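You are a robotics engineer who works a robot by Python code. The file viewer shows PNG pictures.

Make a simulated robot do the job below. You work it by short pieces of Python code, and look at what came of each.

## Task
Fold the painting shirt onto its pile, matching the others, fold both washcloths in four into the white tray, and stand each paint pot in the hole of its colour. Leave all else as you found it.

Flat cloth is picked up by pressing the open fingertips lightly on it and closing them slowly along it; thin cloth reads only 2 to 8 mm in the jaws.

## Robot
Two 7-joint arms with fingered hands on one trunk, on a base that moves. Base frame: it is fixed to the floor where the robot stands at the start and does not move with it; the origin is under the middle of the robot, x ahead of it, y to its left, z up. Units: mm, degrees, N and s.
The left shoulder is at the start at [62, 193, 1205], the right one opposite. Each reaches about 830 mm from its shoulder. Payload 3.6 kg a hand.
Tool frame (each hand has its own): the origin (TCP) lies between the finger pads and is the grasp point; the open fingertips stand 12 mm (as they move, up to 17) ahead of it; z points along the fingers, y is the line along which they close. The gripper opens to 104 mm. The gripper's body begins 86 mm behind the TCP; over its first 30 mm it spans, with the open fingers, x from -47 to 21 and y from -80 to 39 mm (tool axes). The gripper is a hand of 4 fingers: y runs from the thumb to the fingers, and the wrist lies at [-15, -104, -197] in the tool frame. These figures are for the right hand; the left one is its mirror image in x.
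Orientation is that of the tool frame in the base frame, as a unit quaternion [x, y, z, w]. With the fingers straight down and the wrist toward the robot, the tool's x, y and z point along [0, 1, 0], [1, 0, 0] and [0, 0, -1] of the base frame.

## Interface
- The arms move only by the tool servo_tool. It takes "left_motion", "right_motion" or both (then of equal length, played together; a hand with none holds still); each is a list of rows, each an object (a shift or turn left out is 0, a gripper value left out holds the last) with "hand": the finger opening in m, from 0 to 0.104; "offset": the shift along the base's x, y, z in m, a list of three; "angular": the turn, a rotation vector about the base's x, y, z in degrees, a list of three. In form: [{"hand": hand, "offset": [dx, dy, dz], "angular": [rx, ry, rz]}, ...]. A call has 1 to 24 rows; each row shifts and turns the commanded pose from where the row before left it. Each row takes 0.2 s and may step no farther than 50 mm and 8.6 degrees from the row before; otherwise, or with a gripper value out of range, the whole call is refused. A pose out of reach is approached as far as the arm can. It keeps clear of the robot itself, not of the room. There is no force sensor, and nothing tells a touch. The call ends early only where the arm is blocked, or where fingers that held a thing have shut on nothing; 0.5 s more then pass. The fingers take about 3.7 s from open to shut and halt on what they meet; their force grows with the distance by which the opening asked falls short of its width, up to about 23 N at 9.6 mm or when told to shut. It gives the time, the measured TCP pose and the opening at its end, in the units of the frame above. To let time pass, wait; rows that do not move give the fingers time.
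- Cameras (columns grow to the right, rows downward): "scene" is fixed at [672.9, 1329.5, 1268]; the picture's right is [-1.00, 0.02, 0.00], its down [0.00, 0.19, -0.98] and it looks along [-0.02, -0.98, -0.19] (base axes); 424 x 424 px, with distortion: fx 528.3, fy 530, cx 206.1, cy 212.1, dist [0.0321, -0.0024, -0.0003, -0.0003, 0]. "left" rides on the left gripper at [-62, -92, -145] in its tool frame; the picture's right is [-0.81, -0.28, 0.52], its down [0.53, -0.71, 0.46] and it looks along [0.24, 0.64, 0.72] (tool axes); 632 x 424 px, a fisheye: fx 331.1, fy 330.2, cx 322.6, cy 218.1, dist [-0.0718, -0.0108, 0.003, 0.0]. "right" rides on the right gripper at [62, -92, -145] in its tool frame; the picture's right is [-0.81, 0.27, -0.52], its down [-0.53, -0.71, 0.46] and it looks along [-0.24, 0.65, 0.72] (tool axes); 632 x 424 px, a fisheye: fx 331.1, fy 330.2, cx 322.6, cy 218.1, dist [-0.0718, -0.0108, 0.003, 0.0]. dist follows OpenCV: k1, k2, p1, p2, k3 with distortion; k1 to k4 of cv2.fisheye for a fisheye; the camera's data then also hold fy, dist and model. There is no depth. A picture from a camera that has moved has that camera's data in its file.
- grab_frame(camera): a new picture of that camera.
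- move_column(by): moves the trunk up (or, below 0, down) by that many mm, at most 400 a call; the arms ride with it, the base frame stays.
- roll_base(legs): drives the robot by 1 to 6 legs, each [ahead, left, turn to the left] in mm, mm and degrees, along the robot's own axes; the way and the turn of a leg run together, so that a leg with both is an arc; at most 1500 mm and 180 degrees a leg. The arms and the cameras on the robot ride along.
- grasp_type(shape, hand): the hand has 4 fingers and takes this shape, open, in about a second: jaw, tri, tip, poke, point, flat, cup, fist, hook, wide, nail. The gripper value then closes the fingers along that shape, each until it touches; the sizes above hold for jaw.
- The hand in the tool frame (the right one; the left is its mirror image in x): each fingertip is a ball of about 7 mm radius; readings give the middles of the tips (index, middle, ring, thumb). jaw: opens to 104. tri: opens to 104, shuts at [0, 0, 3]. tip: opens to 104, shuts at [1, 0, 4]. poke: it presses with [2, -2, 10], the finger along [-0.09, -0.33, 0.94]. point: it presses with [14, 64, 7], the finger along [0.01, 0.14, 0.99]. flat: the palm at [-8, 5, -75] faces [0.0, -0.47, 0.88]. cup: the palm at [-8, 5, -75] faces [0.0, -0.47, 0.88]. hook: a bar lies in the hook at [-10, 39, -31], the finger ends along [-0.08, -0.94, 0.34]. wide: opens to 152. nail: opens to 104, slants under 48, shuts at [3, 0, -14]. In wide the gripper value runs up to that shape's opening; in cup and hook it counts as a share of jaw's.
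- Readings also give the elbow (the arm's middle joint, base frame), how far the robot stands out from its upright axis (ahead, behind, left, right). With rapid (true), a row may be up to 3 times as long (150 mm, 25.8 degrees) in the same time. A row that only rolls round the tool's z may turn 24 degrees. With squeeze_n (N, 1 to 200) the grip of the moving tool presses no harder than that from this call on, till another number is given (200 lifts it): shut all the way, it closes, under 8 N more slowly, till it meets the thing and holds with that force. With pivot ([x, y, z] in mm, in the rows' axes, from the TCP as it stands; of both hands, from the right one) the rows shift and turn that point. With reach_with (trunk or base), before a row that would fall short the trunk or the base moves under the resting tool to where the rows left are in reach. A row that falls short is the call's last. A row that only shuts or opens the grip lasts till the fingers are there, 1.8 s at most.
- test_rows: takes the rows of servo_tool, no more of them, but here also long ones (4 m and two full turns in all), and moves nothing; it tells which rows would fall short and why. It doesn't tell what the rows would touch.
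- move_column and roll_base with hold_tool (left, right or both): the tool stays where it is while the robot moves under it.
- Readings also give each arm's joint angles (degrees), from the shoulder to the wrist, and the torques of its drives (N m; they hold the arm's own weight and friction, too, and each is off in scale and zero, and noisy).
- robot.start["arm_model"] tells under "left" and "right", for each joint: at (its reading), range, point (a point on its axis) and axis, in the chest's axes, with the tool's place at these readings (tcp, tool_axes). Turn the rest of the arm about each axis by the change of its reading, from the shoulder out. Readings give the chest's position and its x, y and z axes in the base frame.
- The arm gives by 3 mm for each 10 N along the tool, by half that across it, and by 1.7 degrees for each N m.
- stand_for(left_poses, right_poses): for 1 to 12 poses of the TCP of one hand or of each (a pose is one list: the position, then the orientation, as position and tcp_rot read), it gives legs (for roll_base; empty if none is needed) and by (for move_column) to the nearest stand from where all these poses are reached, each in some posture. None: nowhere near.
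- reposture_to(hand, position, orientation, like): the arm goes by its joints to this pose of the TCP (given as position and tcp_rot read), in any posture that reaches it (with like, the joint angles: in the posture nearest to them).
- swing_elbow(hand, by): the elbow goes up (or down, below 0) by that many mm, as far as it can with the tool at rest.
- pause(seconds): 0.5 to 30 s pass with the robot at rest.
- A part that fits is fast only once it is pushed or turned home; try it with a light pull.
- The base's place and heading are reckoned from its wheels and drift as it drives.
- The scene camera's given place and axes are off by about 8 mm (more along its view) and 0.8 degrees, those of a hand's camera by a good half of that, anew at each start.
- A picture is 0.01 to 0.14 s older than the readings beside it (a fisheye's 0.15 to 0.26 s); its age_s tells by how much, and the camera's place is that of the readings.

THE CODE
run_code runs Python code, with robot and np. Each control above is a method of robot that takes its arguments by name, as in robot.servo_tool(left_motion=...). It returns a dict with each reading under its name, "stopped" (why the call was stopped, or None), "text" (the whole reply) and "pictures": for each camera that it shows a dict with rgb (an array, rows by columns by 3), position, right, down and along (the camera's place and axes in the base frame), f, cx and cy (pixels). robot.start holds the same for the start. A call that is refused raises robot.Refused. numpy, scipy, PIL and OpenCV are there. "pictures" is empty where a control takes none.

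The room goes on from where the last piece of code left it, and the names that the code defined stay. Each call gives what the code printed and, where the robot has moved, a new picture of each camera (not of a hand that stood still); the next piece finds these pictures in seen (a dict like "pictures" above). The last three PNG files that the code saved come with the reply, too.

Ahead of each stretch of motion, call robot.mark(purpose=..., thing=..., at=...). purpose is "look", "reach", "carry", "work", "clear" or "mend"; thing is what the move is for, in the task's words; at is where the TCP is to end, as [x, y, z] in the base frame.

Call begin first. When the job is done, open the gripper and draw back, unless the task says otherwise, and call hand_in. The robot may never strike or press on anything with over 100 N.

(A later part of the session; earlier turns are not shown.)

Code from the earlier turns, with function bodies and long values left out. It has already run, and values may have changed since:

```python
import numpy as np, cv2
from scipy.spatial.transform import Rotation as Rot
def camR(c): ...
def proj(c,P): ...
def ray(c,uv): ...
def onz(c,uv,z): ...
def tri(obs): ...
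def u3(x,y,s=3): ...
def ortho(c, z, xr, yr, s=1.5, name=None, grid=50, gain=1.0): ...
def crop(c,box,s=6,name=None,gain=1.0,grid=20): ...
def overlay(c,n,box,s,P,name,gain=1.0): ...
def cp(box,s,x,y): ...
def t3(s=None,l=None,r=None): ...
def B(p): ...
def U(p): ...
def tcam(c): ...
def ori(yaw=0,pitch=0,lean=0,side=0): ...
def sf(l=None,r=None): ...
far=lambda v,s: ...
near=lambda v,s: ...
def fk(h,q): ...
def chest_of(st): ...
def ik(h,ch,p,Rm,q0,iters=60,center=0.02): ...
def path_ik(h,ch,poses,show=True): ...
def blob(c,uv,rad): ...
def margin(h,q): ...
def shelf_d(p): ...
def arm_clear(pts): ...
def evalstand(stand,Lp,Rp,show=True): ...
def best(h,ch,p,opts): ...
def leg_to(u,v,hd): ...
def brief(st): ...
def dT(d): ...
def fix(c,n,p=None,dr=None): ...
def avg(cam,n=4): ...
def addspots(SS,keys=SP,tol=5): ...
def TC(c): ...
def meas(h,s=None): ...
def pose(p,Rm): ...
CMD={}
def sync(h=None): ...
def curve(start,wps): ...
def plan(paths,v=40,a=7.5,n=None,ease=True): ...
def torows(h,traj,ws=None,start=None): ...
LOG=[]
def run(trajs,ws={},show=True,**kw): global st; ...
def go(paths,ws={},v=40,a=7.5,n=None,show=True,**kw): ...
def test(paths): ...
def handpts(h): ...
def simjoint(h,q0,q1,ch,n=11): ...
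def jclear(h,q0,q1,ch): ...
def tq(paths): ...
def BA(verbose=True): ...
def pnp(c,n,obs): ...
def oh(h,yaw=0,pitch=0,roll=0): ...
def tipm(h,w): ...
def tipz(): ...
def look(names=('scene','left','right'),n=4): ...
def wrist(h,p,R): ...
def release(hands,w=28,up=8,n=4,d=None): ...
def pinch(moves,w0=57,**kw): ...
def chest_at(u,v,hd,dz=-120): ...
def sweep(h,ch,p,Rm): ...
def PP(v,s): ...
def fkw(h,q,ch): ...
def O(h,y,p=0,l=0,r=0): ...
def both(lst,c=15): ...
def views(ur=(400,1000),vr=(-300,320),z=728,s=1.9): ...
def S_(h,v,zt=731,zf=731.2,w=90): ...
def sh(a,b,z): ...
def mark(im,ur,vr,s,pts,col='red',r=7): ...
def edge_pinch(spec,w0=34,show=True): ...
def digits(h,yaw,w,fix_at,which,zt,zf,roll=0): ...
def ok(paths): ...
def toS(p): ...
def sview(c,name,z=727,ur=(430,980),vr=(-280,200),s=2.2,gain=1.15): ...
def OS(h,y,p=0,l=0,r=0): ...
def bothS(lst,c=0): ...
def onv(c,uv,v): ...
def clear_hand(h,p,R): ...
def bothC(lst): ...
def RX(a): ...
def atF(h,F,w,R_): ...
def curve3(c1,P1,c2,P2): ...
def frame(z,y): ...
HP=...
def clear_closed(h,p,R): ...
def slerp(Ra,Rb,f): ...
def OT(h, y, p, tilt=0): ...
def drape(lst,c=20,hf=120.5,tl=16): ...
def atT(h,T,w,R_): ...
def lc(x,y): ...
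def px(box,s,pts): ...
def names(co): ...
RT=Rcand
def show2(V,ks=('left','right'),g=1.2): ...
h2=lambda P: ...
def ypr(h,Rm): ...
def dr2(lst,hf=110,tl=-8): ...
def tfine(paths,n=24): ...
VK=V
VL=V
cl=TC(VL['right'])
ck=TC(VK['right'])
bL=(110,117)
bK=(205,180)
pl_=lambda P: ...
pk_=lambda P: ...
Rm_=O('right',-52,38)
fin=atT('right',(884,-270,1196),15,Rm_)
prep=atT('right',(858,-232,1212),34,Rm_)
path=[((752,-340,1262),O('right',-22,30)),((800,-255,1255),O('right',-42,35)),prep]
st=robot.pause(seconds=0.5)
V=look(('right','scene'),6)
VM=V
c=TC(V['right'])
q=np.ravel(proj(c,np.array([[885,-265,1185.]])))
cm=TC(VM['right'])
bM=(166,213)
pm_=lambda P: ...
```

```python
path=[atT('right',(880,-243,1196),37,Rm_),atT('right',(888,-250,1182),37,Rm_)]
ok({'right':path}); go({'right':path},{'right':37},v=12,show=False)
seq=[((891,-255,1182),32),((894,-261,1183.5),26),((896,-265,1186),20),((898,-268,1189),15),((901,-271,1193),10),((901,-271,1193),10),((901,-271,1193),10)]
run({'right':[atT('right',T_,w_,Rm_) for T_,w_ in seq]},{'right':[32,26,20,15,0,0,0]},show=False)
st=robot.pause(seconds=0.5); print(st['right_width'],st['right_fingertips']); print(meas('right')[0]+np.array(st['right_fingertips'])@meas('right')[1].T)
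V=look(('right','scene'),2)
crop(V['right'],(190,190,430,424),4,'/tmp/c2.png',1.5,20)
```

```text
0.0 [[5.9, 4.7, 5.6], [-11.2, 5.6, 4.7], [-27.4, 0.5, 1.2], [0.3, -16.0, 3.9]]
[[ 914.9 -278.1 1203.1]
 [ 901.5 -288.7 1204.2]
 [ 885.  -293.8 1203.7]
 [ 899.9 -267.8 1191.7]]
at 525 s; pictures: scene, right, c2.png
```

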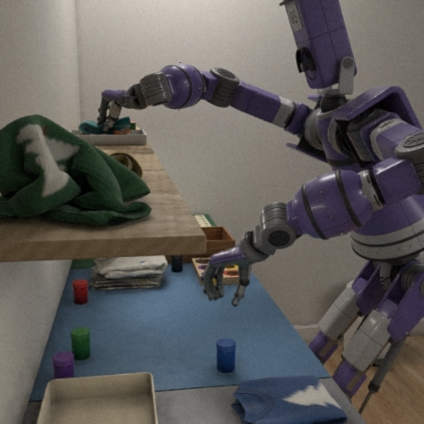

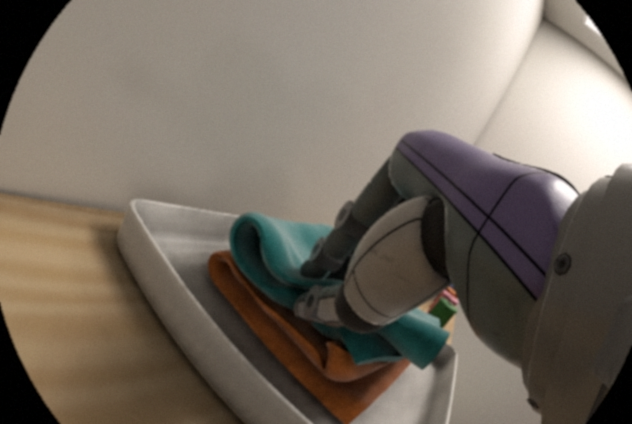

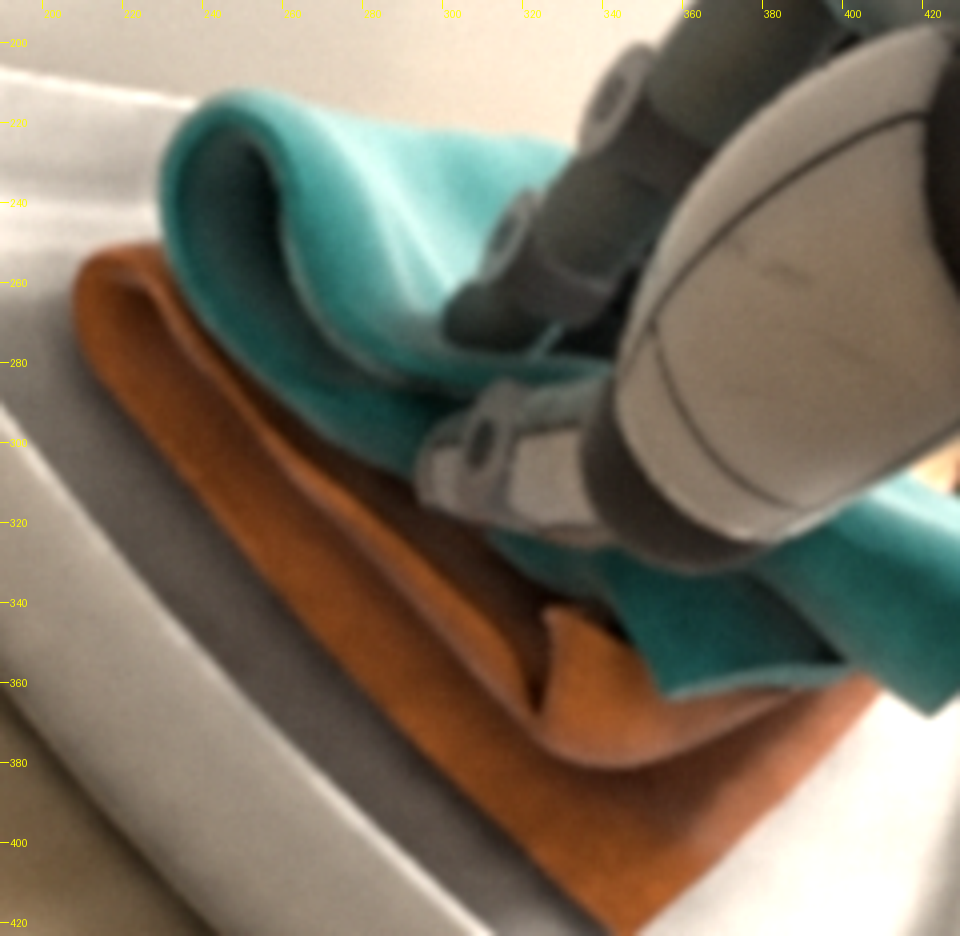

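```python
pH=CMD['right'][0].copy()
path=[(pH+[0,-3,22],O('right',-52,40)),(pH+[0,-12,46],O('right',-52,42))]
ok({'right':path}); go({'right':path},v=9,show=False)
st=robot.pause(seconds=0.6); print(st['right_width'],st['right_fingertips'])
V=look(('right','scene'),3)
crop(V['right'],(170,190,450,424),4,'/tmp/c2.png',1.6,20)
crop(V['scene'],(70,90,160,150),11,'/tmp/c1.png',1.9,10)
```

```text
0.0 [[5.5, 4.0, 5.3], [-11.2, 5.6, 4.7], [-27.4, 0.5, 1.2], [0.4, -15.2, 3.9]]
at 527 s; pictures: scene, right, c2.png, c1.png
```

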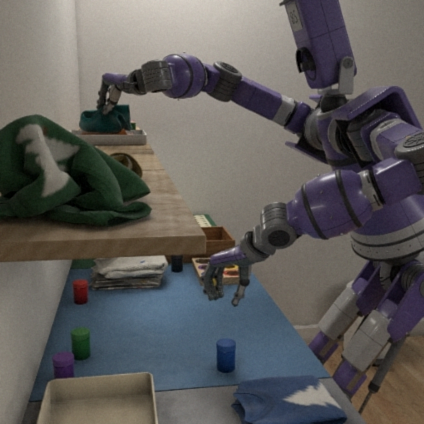

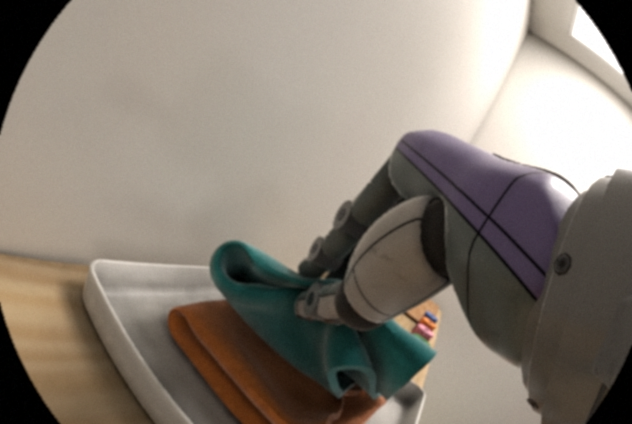

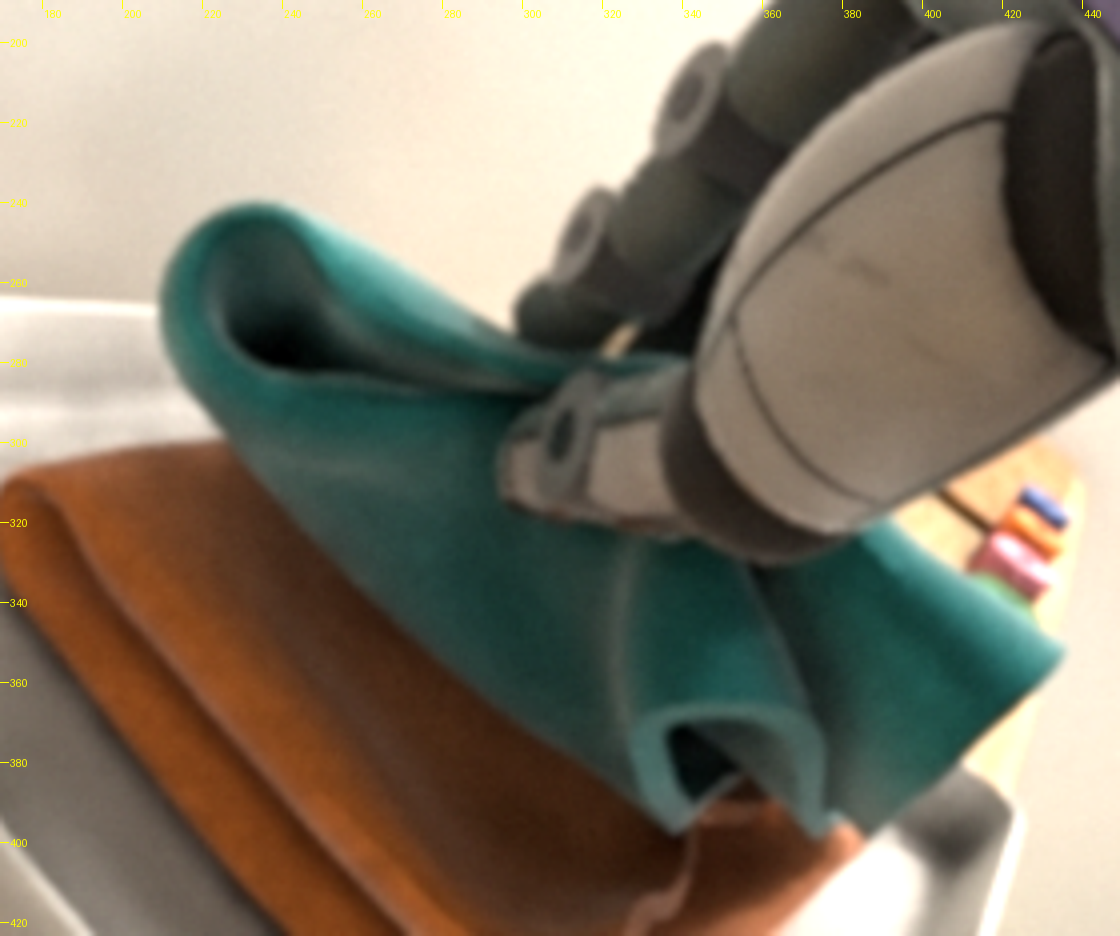

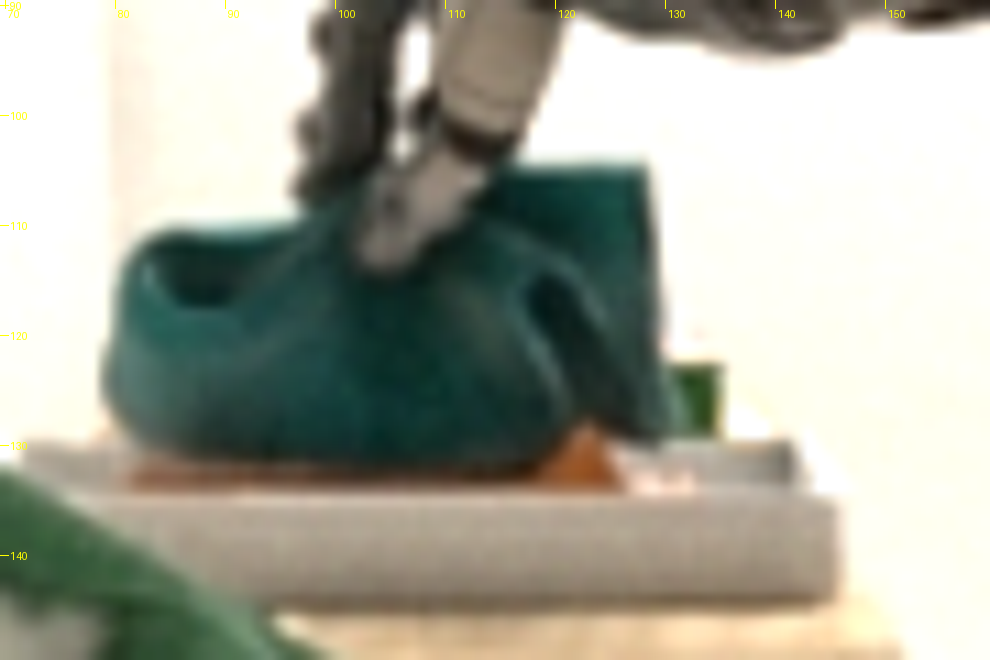

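```python
V=look(('right','scene'),10); VN=V
crop(V['right'],(290,300,440,424),8,'/tmp/c2.png',2.2,10)
crop(V['scene'],(100,98,145,142),22,'/tmp/c1.png',2.4,5)
cn_,sn_=TC(V['right']),TC(V['scene'])
print(meas('right')[0], cn_['position'])
```

```text
[ 906.4 -287.6 1250.5] [ 853.2 -121.3 1298.2]
at 527 s; pictures: c2.png, c1.png
```

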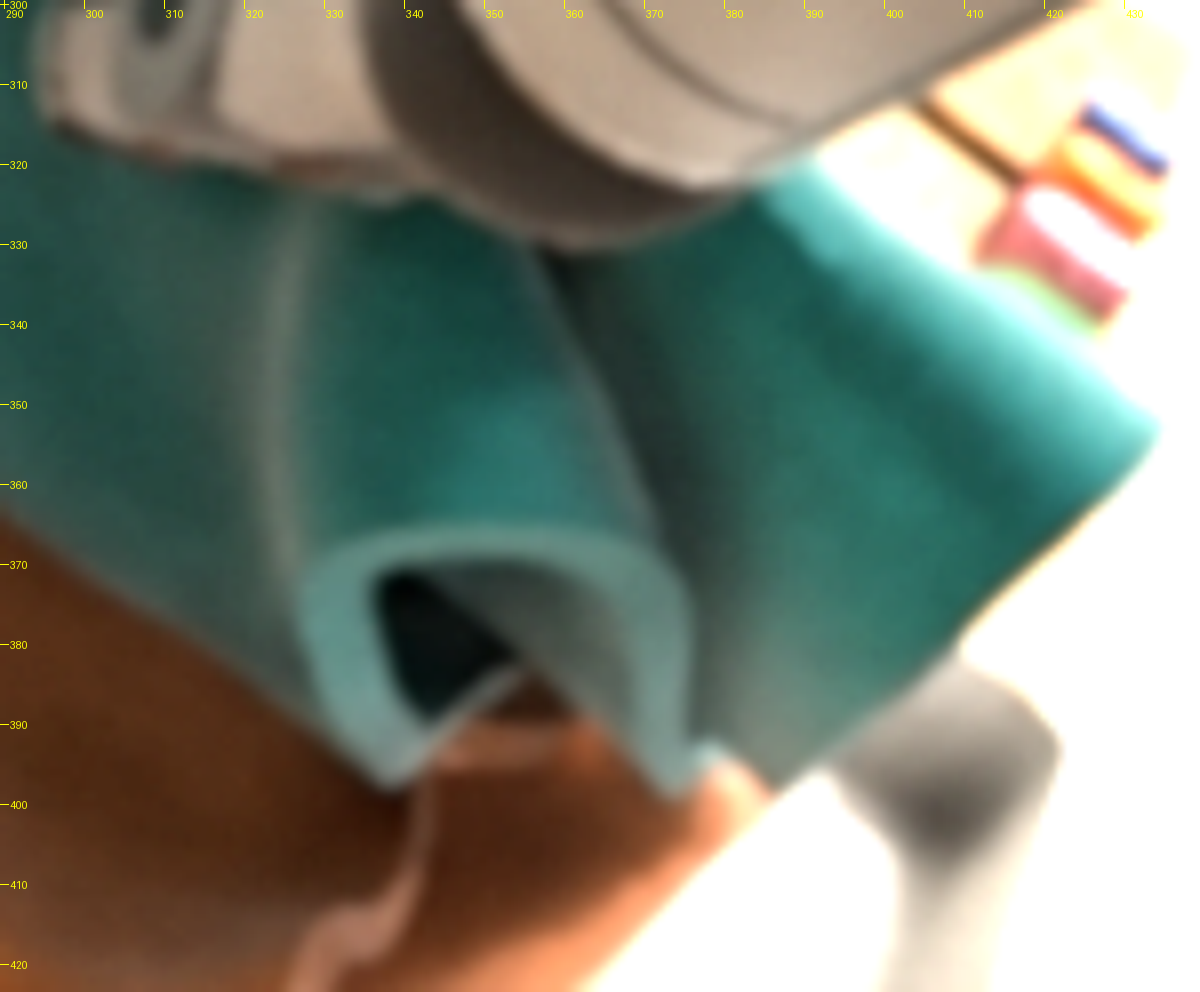

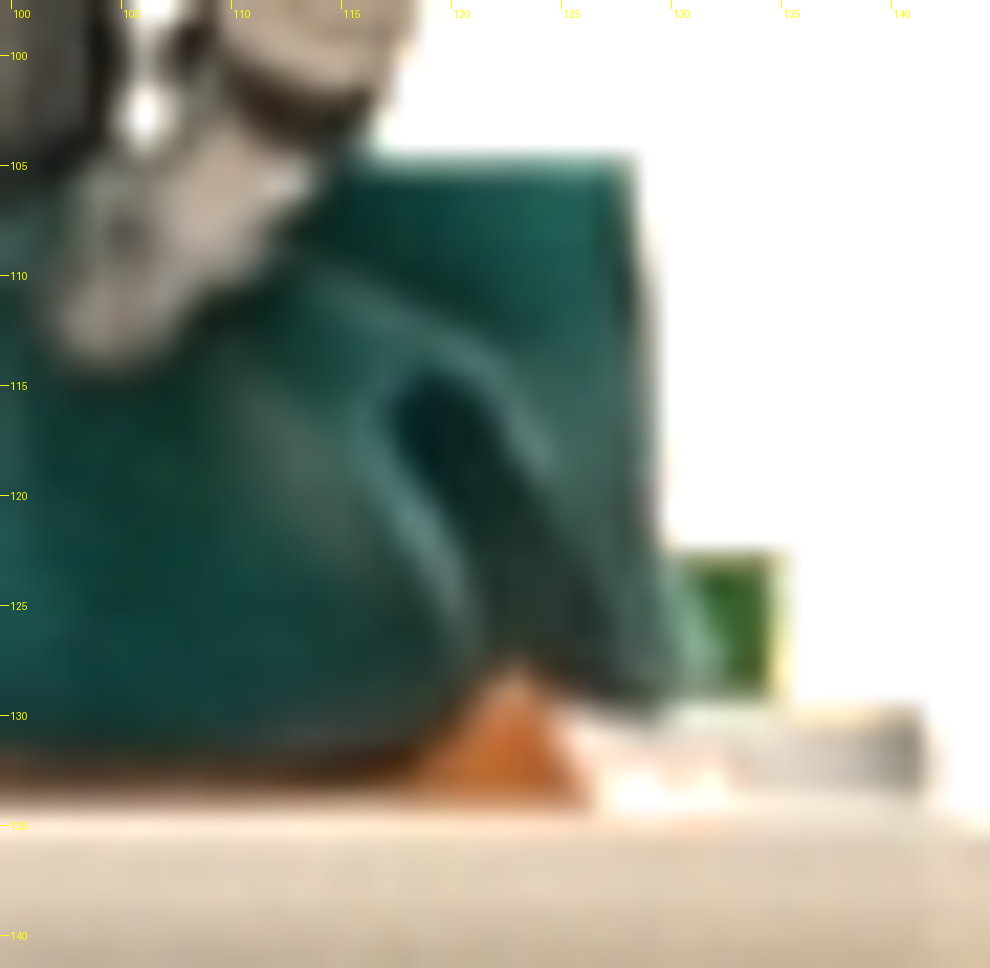

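```python
path=[(pH+[-8,-9,38],O('right',-53,41)),(pH+[-15,-2,20],O('right',-55,40)),(pH+[-15,2,2],O('right',-55,39))]
ok({'right':path}); go({'right':path},v=8,show=False)
st=robot.pause(seconds=0.6); print(st['right_width'],st['right_fingertips'])
V=look(('right','scene'),4)
crop(V['right'],(170,190,450,424),4,'/tmp/c2.png',1.6,20)
crop(V['scene'],(70,90,160,150),11,'/tmp/c1.png',1.9,10)
```

```text
0.0 [[5.9, 4.6, 5.7], [-11.2, 5.6, 4.7], [-27.4, 0.5, 1.2], [0.4, -15.2, 3.9]]
at 530 s; pictures: scene, right, c2.png, c1.png
```

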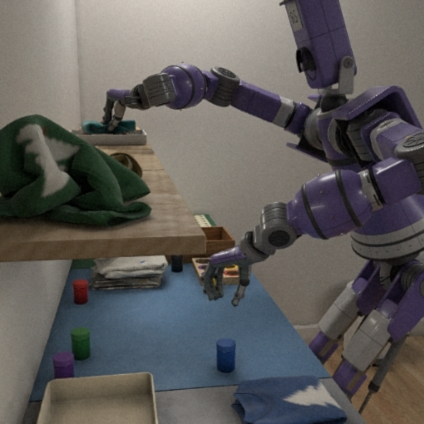

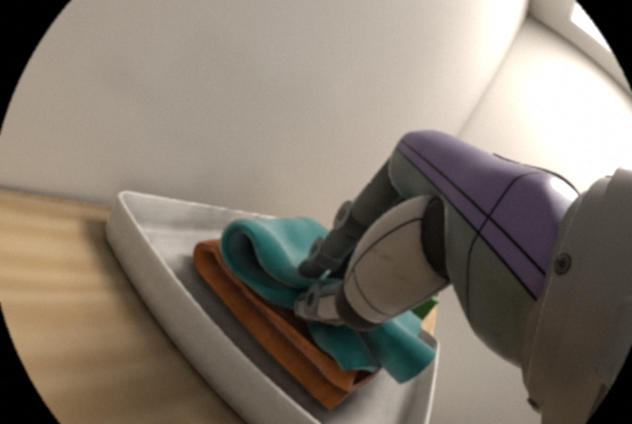

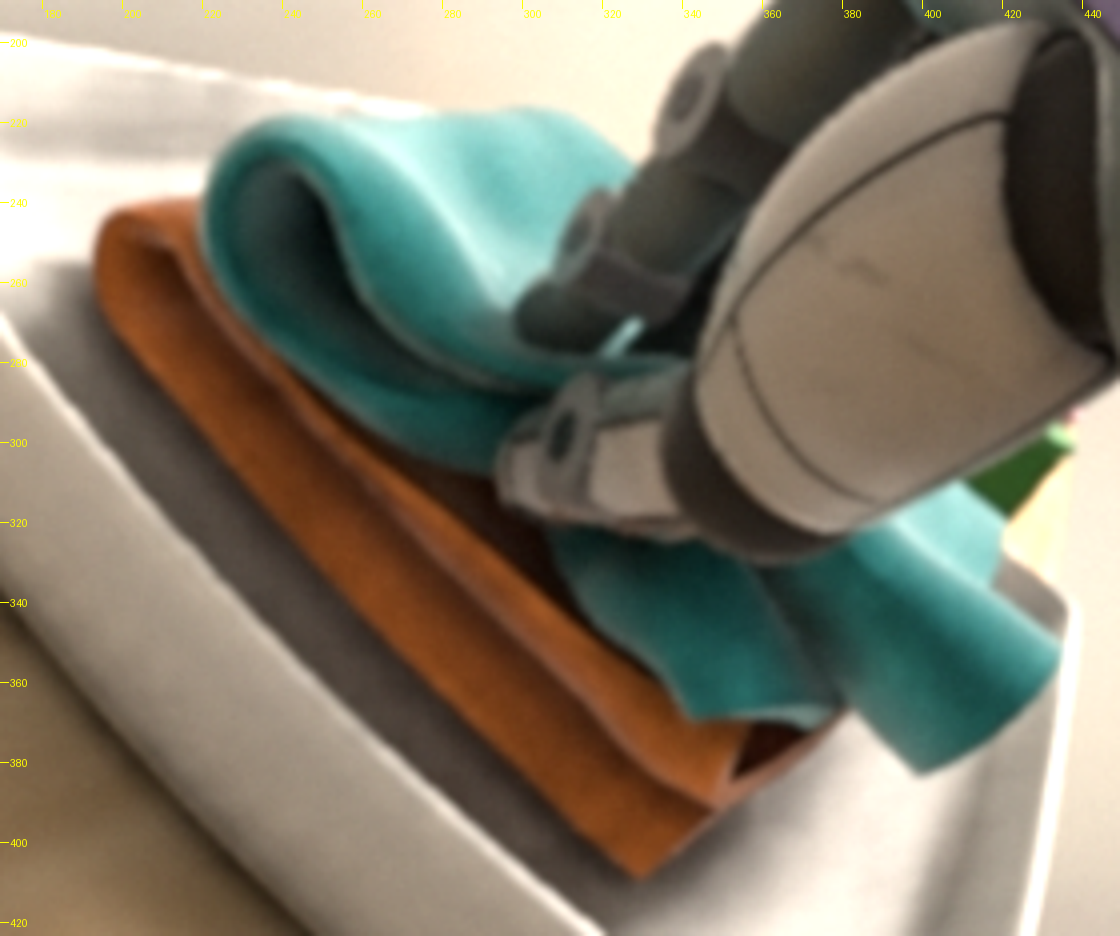

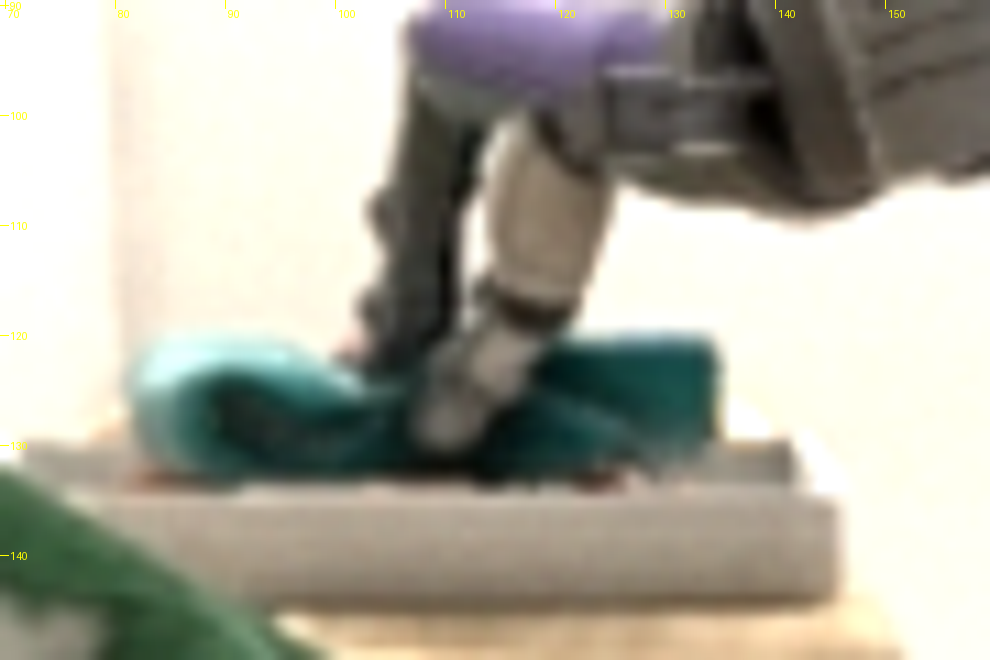

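```python
import inspect
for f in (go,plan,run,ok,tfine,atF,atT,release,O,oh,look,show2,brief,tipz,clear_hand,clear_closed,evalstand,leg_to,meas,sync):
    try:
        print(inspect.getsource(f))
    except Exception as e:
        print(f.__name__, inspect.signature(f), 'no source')
V=look(('scene','right','left'),1)
print(V.keys())
brief(st)
```

```text
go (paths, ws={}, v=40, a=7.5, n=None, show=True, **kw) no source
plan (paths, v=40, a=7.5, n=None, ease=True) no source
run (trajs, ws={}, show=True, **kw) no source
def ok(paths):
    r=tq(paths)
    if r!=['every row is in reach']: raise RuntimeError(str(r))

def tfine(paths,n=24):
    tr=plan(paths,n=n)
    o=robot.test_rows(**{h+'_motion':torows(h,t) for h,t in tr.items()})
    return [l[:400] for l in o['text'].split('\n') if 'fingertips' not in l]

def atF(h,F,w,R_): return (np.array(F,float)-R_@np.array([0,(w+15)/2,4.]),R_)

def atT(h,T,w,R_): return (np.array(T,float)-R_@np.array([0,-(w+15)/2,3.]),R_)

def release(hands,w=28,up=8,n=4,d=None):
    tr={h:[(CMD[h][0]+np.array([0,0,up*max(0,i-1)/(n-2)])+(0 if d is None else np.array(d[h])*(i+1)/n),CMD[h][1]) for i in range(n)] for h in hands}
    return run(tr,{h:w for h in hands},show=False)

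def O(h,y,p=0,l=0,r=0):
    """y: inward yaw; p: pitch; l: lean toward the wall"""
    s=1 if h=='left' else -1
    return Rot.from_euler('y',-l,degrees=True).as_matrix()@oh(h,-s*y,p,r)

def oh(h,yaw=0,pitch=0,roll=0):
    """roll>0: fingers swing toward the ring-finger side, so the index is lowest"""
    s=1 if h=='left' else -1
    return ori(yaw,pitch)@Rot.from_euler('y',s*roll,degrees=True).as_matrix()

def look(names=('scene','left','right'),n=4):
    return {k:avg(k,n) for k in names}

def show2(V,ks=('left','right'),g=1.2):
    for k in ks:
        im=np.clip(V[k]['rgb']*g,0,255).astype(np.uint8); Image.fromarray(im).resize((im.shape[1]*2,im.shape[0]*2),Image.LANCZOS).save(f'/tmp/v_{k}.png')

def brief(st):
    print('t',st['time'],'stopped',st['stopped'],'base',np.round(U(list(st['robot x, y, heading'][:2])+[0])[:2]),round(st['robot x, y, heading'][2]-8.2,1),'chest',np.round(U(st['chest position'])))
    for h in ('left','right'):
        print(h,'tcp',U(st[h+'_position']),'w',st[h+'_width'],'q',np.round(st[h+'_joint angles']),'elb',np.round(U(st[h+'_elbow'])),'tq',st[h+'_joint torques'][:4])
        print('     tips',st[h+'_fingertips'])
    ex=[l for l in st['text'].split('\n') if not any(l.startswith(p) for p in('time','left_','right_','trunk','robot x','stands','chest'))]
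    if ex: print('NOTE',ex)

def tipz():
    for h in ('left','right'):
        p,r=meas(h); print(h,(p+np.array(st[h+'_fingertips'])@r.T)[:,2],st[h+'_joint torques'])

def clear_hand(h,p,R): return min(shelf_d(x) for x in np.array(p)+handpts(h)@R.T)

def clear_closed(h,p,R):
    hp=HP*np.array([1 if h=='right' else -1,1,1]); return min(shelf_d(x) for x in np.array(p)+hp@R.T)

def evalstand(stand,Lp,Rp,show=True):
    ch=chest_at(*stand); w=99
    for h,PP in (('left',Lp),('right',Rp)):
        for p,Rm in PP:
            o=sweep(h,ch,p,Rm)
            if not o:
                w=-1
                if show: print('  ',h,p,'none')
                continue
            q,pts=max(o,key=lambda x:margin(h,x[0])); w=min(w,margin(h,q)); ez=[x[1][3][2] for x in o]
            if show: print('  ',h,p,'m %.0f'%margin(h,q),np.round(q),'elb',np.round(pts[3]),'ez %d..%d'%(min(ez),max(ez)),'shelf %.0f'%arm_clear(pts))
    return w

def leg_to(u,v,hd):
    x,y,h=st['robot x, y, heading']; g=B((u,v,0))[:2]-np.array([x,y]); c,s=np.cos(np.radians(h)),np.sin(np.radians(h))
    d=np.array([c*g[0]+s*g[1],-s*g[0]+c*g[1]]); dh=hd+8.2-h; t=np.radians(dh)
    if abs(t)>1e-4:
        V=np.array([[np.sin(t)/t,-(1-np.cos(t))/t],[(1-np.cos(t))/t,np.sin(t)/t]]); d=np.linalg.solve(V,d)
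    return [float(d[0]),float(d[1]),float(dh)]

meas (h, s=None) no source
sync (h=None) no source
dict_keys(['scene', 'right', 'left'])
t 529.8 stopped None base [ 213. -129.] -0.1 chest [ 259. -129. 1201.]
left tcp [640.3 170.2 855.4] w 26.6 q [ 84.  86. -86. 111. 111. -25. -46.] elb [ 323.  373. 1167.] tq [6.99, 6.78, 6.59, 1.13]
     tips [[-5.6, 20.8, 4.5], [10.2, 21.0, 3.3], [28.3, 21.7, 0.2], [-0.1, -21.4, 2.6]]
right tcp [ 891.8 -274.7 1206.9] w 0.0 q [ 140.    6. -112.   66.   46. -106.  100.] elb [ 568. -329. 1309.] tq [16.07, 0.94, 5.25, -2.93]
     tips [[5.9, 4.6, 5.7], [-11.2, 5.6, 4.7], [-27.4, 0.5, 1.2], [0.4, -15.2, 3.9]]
at 530 s; pictures: none, as the robot has not moved
```

```python
show2(V,('right','scene'),1.2)
p,R_=meas('right'); print(p,R_); print(p+np.array(st['right_fingertips'])@R_.T)
print(CMD['right'])
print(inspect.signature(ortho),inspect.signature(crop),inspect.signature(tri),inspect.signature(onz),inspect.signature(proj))
```

```text
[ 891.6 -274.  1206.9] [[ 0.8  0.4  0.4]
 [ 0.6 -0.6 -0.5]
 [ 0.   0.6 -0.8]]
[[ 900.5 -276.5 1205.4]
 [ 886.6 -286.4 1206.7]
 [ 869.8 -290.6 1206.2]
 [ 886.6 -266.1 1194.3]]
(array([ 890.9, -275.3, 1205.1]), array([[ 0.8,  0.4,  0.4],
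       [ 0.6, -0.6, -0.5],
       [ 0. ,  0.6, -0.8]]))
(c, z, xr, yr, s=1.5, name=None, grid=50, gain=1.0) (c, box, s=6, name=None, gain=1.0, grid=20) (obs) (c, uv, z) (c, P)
at 530 s; pictures: v_right.png, v_scene.png
```

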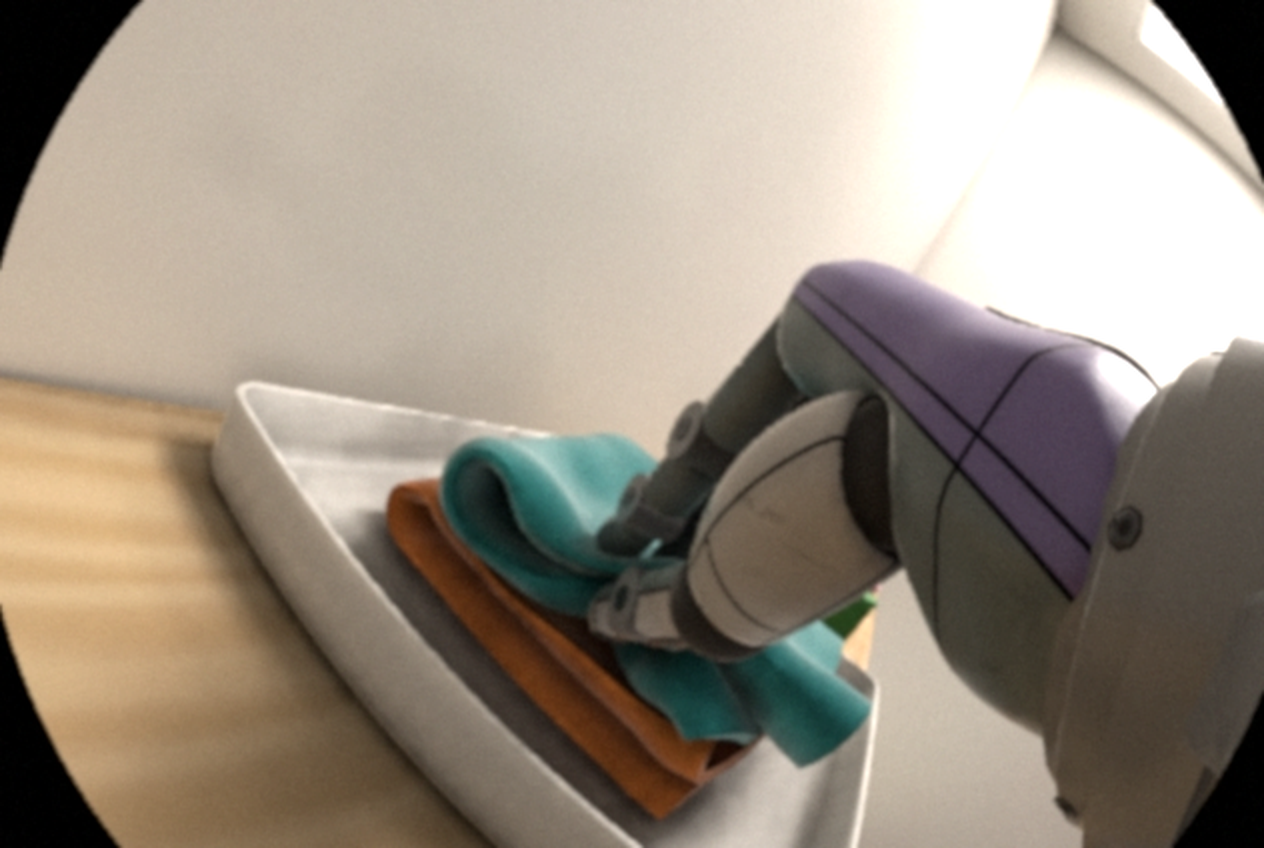

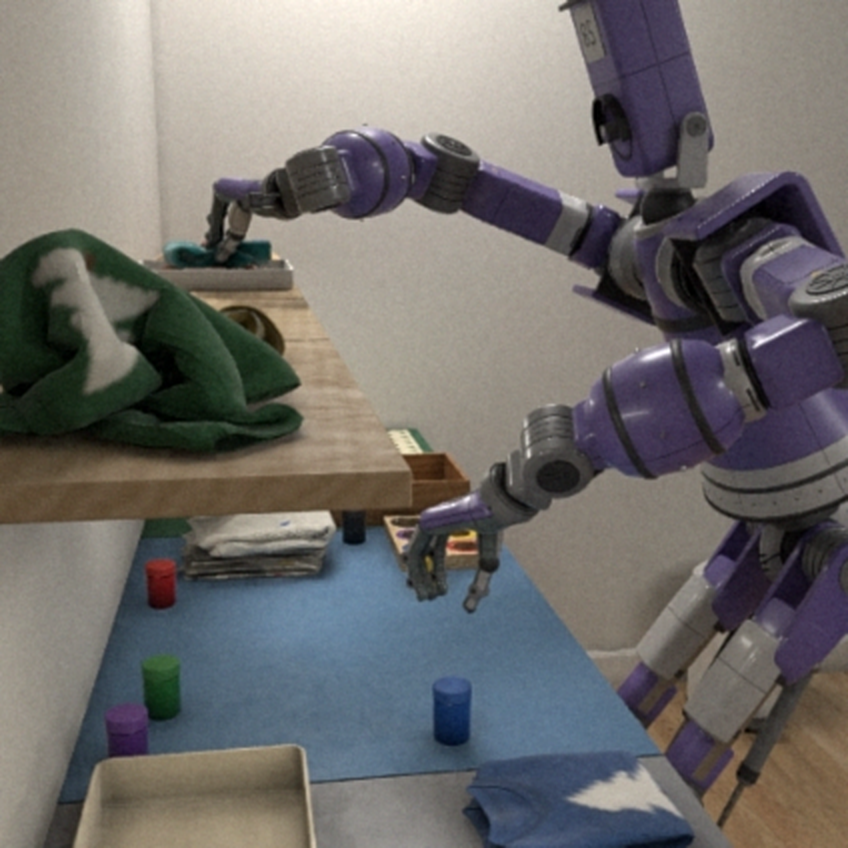

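```python
Rr=CMD['right'][1]
Ts=[((886,-264,1193),16),((884,-256,1193),24),((880,-246,1195),28),((875,-238,1203),30),((868,-234,1218),30),((858,-232,1238),30),((845,-232,1256),30)]
tr=[atT('right',T,w,Rr) for T,w in Ts]
for (p,r),(T,w) in zip(tr,Ts): print(p,w)
print(robot.test_rows(right_motion=torows('right',tr))['text'][:600])
```

```text
[ 891.8 -272.3 1205.1] 16
[ 891.6 -266.9 1207.6] 24
[ 888.5 -258.1 1210.9] 28
[ 883.9 -250.8 1219.5] 30
[ 876.9 -246.8 1234.5] 30
[ 866.9 -244.8 1254.5] 30
[ 853.9 -244.8 1272.5] 30
every row is in reach
right fingertips at the last pose, as now bent (base frame): [[889.0, -120.0, 1272.0], [878.0, -133.0, 1273.0], [861.0, -140.0, 1273.0], [874.0, -113.0, 1261.0]]
at 530 s; pictures: scene
```

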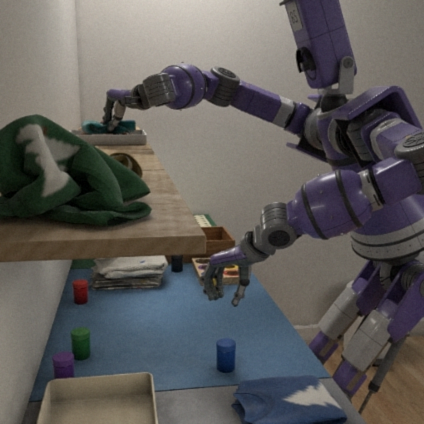

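```python
Ts=[((886,-265,1193),10),((886,-264,1193),15),((885,-262,1193),20),((884,-257,1193),24),((881,-248,1195),28),((876,-239,1202),30),((868,-234,1218),30),((858,-232,1238),30),((845,-232,1256),30)]
tr=[atT('right',T,w,Rr) for T,w in Ts]
robot.mark(purpose='clear',thing='teal washcloth',at=[float(x) for x in B(tr[-1][0])])
st=run({'right':tr},{'right':[w for T,w in Ts]},show=False)
st=robot.pause(seconds=0.5); brief(st)
V=look(('scene','right'),3); show2(V,('right',),1.2); crop(V['scene'],(50,90,170,160),8,'/tmp/c.png',1.3)
```

```text
t 532.6 stopped None base [ 213. -129.] -0.1 chest [ 259. -129. 1201.]
left tcp [640.3 170.2 855.4] w 26.6 q [ 84.  86. -86. 111. 111. -25. -46.] elb [ 323.  373. 1166.] tq [7.03, 6.96, 6.6, 1.16]
     tips [[-5.6, 20.8, 4.5], [10.2, 21.0, 3.3], [28.3, 21.7, 0.2], [-0.1, -21.4, 2.6]]
right tcp [ 854.4 -244.1 1274.4] w 27.9 q [ 147.    4. -108.   67.   49. -112.   96.] elb [ 550. -315. 1347.] tq [14.48, 1.17, 5.08, -3.26]
     tips [[5.6, 22.1, 4.2], [-12.0, 21.5, 3.8], [-28.4, 22.0, 1.0], [-0.5, -23.4, 3.0]]
at 533 s; pictures: scene, right, v_right.png, c.png
```

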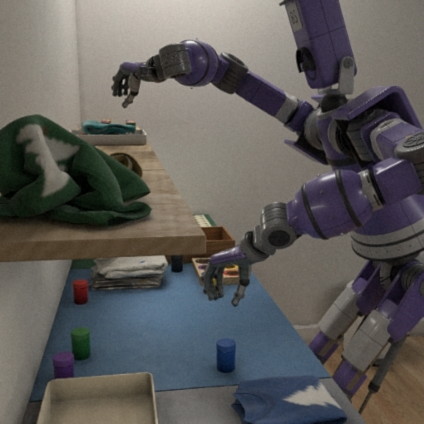

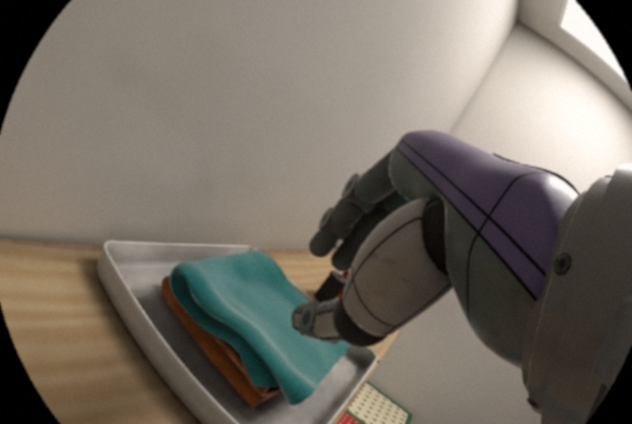

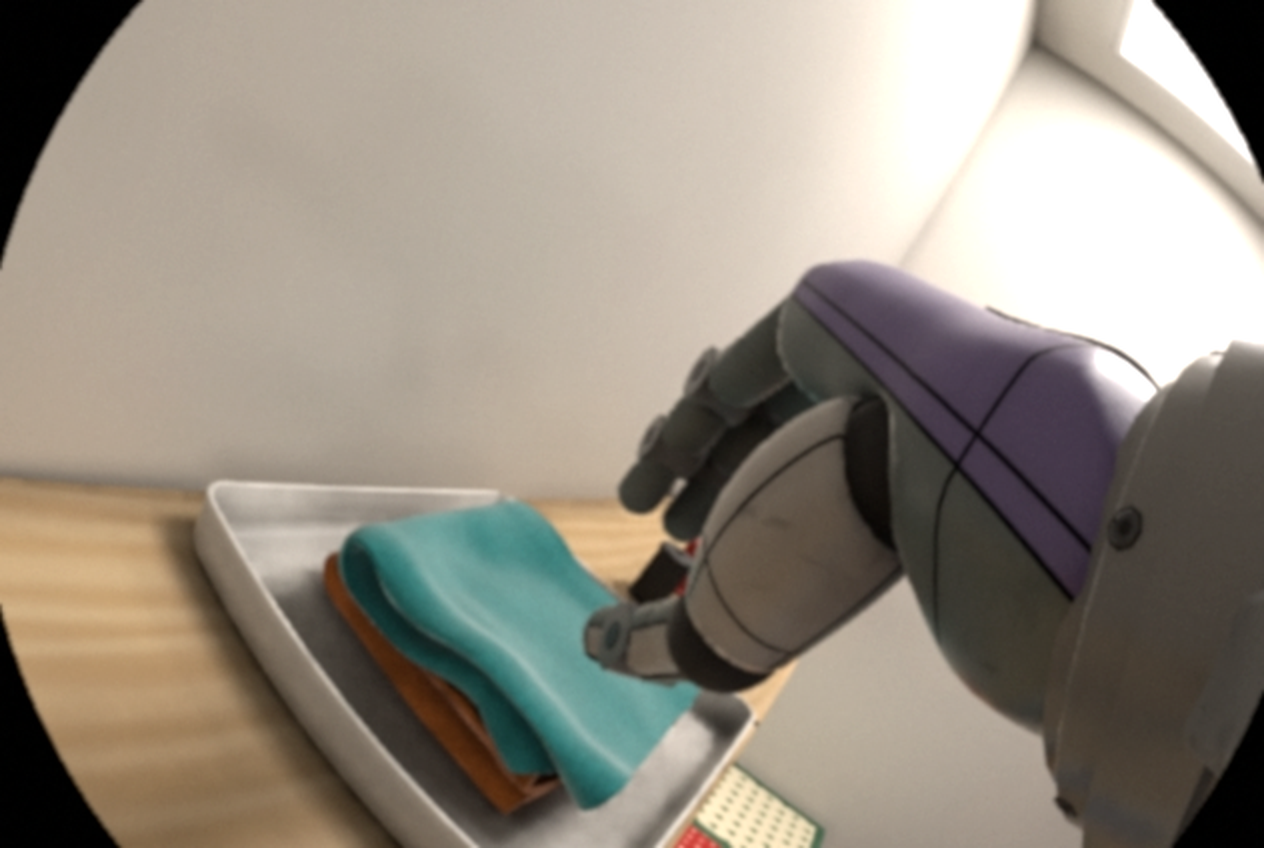

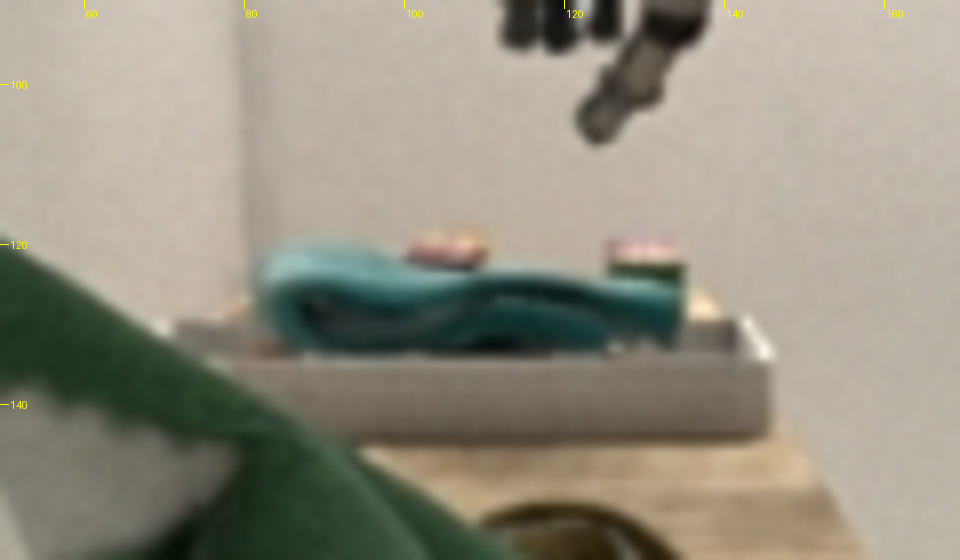

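```python
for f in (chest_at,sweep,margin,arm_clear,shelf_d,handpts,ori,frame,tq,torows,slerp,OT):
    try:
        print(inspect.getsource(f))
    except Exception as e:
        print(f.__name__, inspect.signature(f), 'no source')
for dz in (100,0,-10,-100,-150,-200,-250,-300,-400):
    print(dz, chest_at(213,-129,0,dz))
print(HP)
print([l for l in st['text'].split('\n') if l.startswith(('trunk','stands','chest','robot x'))])
for j in robot.start['arm_model']['right']['joints'] if 'joints' in robot.start['arm_model']['right'] else [robot.start['arm_model']['right']]: print(j)
```

```text
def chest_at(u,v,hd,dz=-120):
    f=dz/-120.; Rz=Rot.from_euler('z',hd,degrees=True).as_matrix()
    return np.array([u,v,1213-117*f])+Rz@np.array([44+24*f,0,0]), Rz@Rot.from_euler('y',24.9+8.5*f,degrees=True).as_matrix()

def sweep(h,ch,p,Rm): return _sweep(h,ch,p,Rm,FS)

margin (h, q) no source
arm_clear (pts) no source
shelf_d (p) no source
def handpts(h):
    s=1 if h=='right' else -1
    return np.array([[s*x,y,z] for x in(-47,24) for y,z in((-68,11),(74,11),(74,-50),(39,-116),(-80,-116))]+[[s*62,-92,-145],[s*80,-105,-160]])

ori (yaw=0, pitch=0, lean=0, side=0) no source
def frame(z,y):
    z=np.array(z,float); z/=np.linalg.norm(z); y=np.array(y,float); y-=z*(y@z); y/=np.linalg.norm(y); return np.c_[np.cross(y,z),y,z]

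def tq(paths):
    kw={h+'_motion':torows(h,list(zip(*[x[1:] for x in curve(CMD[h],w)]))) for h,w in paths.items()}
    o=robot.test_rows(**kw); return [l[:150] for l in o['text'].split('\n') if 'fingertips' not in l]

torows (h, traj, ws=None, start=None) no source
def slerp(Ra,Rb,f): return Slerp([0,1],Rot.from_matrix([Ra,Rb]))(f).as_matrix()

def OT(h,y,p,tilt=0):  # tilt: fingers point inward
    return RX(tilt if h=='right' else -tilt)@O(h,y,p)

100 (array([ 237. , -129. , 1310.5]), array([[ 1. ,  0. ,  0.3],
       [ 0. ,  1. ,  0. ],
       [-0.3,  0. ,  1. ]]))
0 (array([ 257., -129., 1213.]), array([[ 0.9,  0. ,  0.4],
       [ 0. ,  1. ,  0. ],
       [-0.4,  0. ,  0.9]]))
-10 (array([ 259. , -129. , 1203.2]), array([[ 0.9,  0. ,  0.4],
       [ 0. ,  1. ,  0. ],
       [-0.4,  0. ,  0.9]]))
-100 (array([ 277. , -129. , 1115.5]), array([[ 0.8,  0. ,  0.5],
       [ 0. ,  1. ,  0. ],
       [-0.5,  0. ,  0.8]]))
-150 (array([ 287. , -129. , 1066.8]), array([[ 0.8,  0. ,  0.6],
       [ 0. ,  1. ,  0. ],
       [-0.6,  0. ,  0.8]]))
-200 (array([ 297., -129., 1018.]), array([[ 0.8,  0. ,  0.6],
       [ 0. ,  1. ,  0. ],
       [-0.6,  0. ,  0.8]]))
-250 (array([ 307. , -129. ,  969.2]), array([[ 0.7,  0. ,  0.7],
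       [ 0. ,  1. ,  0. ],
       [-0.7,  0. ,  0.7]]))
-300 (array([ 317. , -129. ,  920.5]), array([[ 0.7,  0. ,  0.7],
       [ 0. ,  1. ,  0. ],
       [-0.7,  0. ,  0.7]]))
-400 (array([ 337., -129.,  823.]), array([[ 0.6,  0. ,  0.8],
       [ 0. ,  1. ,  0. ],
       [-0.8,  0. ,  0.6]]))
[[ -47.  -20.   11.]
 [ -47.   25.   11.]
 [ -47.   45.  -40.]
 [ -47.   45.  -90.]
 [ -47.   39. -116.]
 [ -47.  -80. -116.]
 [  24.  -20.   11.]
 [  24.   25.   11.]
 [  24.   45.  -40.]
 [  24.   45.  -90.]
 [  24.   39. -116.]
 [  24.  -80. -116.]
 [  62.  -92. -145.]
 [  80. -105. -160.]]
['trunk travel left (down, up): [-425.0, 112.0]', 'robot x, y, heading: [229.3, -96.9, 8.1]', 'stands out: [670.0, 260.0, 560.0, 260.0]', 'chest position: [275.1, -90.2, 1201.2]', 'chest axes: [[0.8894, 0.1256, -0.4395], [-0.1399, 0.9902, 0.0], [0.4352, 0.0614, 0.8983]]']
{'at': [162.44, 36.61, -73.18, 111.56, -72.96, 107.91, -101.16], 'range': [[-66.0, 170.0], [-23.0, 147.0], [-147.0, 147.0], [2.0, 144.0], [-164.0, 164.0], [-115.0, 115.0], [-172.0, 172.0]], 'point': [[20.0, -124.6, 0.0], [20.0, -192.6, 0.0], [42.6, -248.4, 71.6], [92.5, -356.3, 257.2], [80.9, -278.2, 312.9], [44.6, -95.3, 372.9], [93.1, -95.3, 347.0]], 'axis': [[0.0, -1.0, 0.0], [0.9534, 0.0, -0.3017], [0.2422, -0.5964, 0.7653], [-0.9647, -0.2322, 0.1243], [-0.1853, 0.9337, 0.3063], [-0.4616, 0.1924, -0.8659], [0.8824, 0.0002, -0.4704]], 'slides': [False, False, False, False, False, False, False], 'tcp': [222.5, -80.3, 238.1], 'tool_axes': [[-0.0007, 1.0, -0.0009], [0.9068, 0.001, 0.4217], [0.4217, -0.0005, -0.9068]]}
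at 533 s; pictures: none, as the robot has not moved
```

```python
print(type(LOG),len(LOG))
try:
    e=LOG[-1] if isinstance(LOG,list) else None
    print(type(e), (list(e.keys()) if isinstance(e,dict) else [type(x) for x in e]))
except Exception as ex: print(ex)
def pose7(p,R_): return [float(x) for x in B(p)]+[float(x) for x in Rot.from_matrix(RT@R_).as_quat()]
print(pose7(*meas('left')), st['left_position'], st['left_tcp_rot'] if 'left_tcp_rot' in st else [k for k in st])
for nm,p in (('green',(953,124,768)),('purple',(978,233,768))):
    for y,pt in ((0,15),(-45,10),(45,10)):
        o=robot.stand_for(left_poses=[pose7(p,oh('left',y,pt))])
        print(nm,y,pt,o['text'][:200].replace('\n',' | '))
for y,pt in ((0,15),(45,10),(70,0)):
    o=robot.stand_for(right_poses=[pose7((978,-199,768),O('right',y,pt))]); print('red',y,pt,o['text'][:200].replace('\n',' | '))
```

```text
<class 'list'> 164
<class 'dict'> ['stopped', 'text', 'time', 'left_position', 'left_tcp_rot', 'left_width', 'left_shape', 'left_fingertips', 'left_joint angles', 'left_joint torques', 'left_elbow', 'right_position', 'right_tcp_rot', 'right_width', 'right_shape', 'right_fingertips', 'right_joint angles', 'right_joint torques', 'right_elbow', "right joints allow a turn about the tool's z of", 'trunk travel left (down, up)', 'robot x, y, heading', 'stands out', 'chest position', 'chest axes', 'pictures']
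[609.3011253880609, 260.5739292464137, 855.3999999999999, 0.9034896018868692, 0.4230344906609275, 0.030002807593253113, 0.062033785392141896] [609.5, 259.8, 855.4] [0.903, 0.423, 0.03, 0.062]
green 0 15 legs: [[75.0, 0.0, 0.0]] | by: -100.0
green -45 10 legs: [[150.0, 0.0, 0.0]] | by: -100.0
green 45 10 legs: [[75.0, 0.0, 0.0]] | by: -200.0
purple 0 15 legs: [[75.0, 0.0, 0.0]] | by: -200.0
purple -45 10 legs: [[150.0, 75.0, 0.0]] | by: -200.0
purple 45 10 legs: [[150.0, 0.0, 0.0]] | by: -100.0
red 0 15 legs: [[150.0, 75.0, 0.0]] | by: 0.0
red 45 10 legs: [[150.0, 0.0, 0.0]] | by: -100.0
red 70 0 legs: [[225.0, 0.0, 0.0]] | by: -100.0
at 533 s; pictures: scene
```

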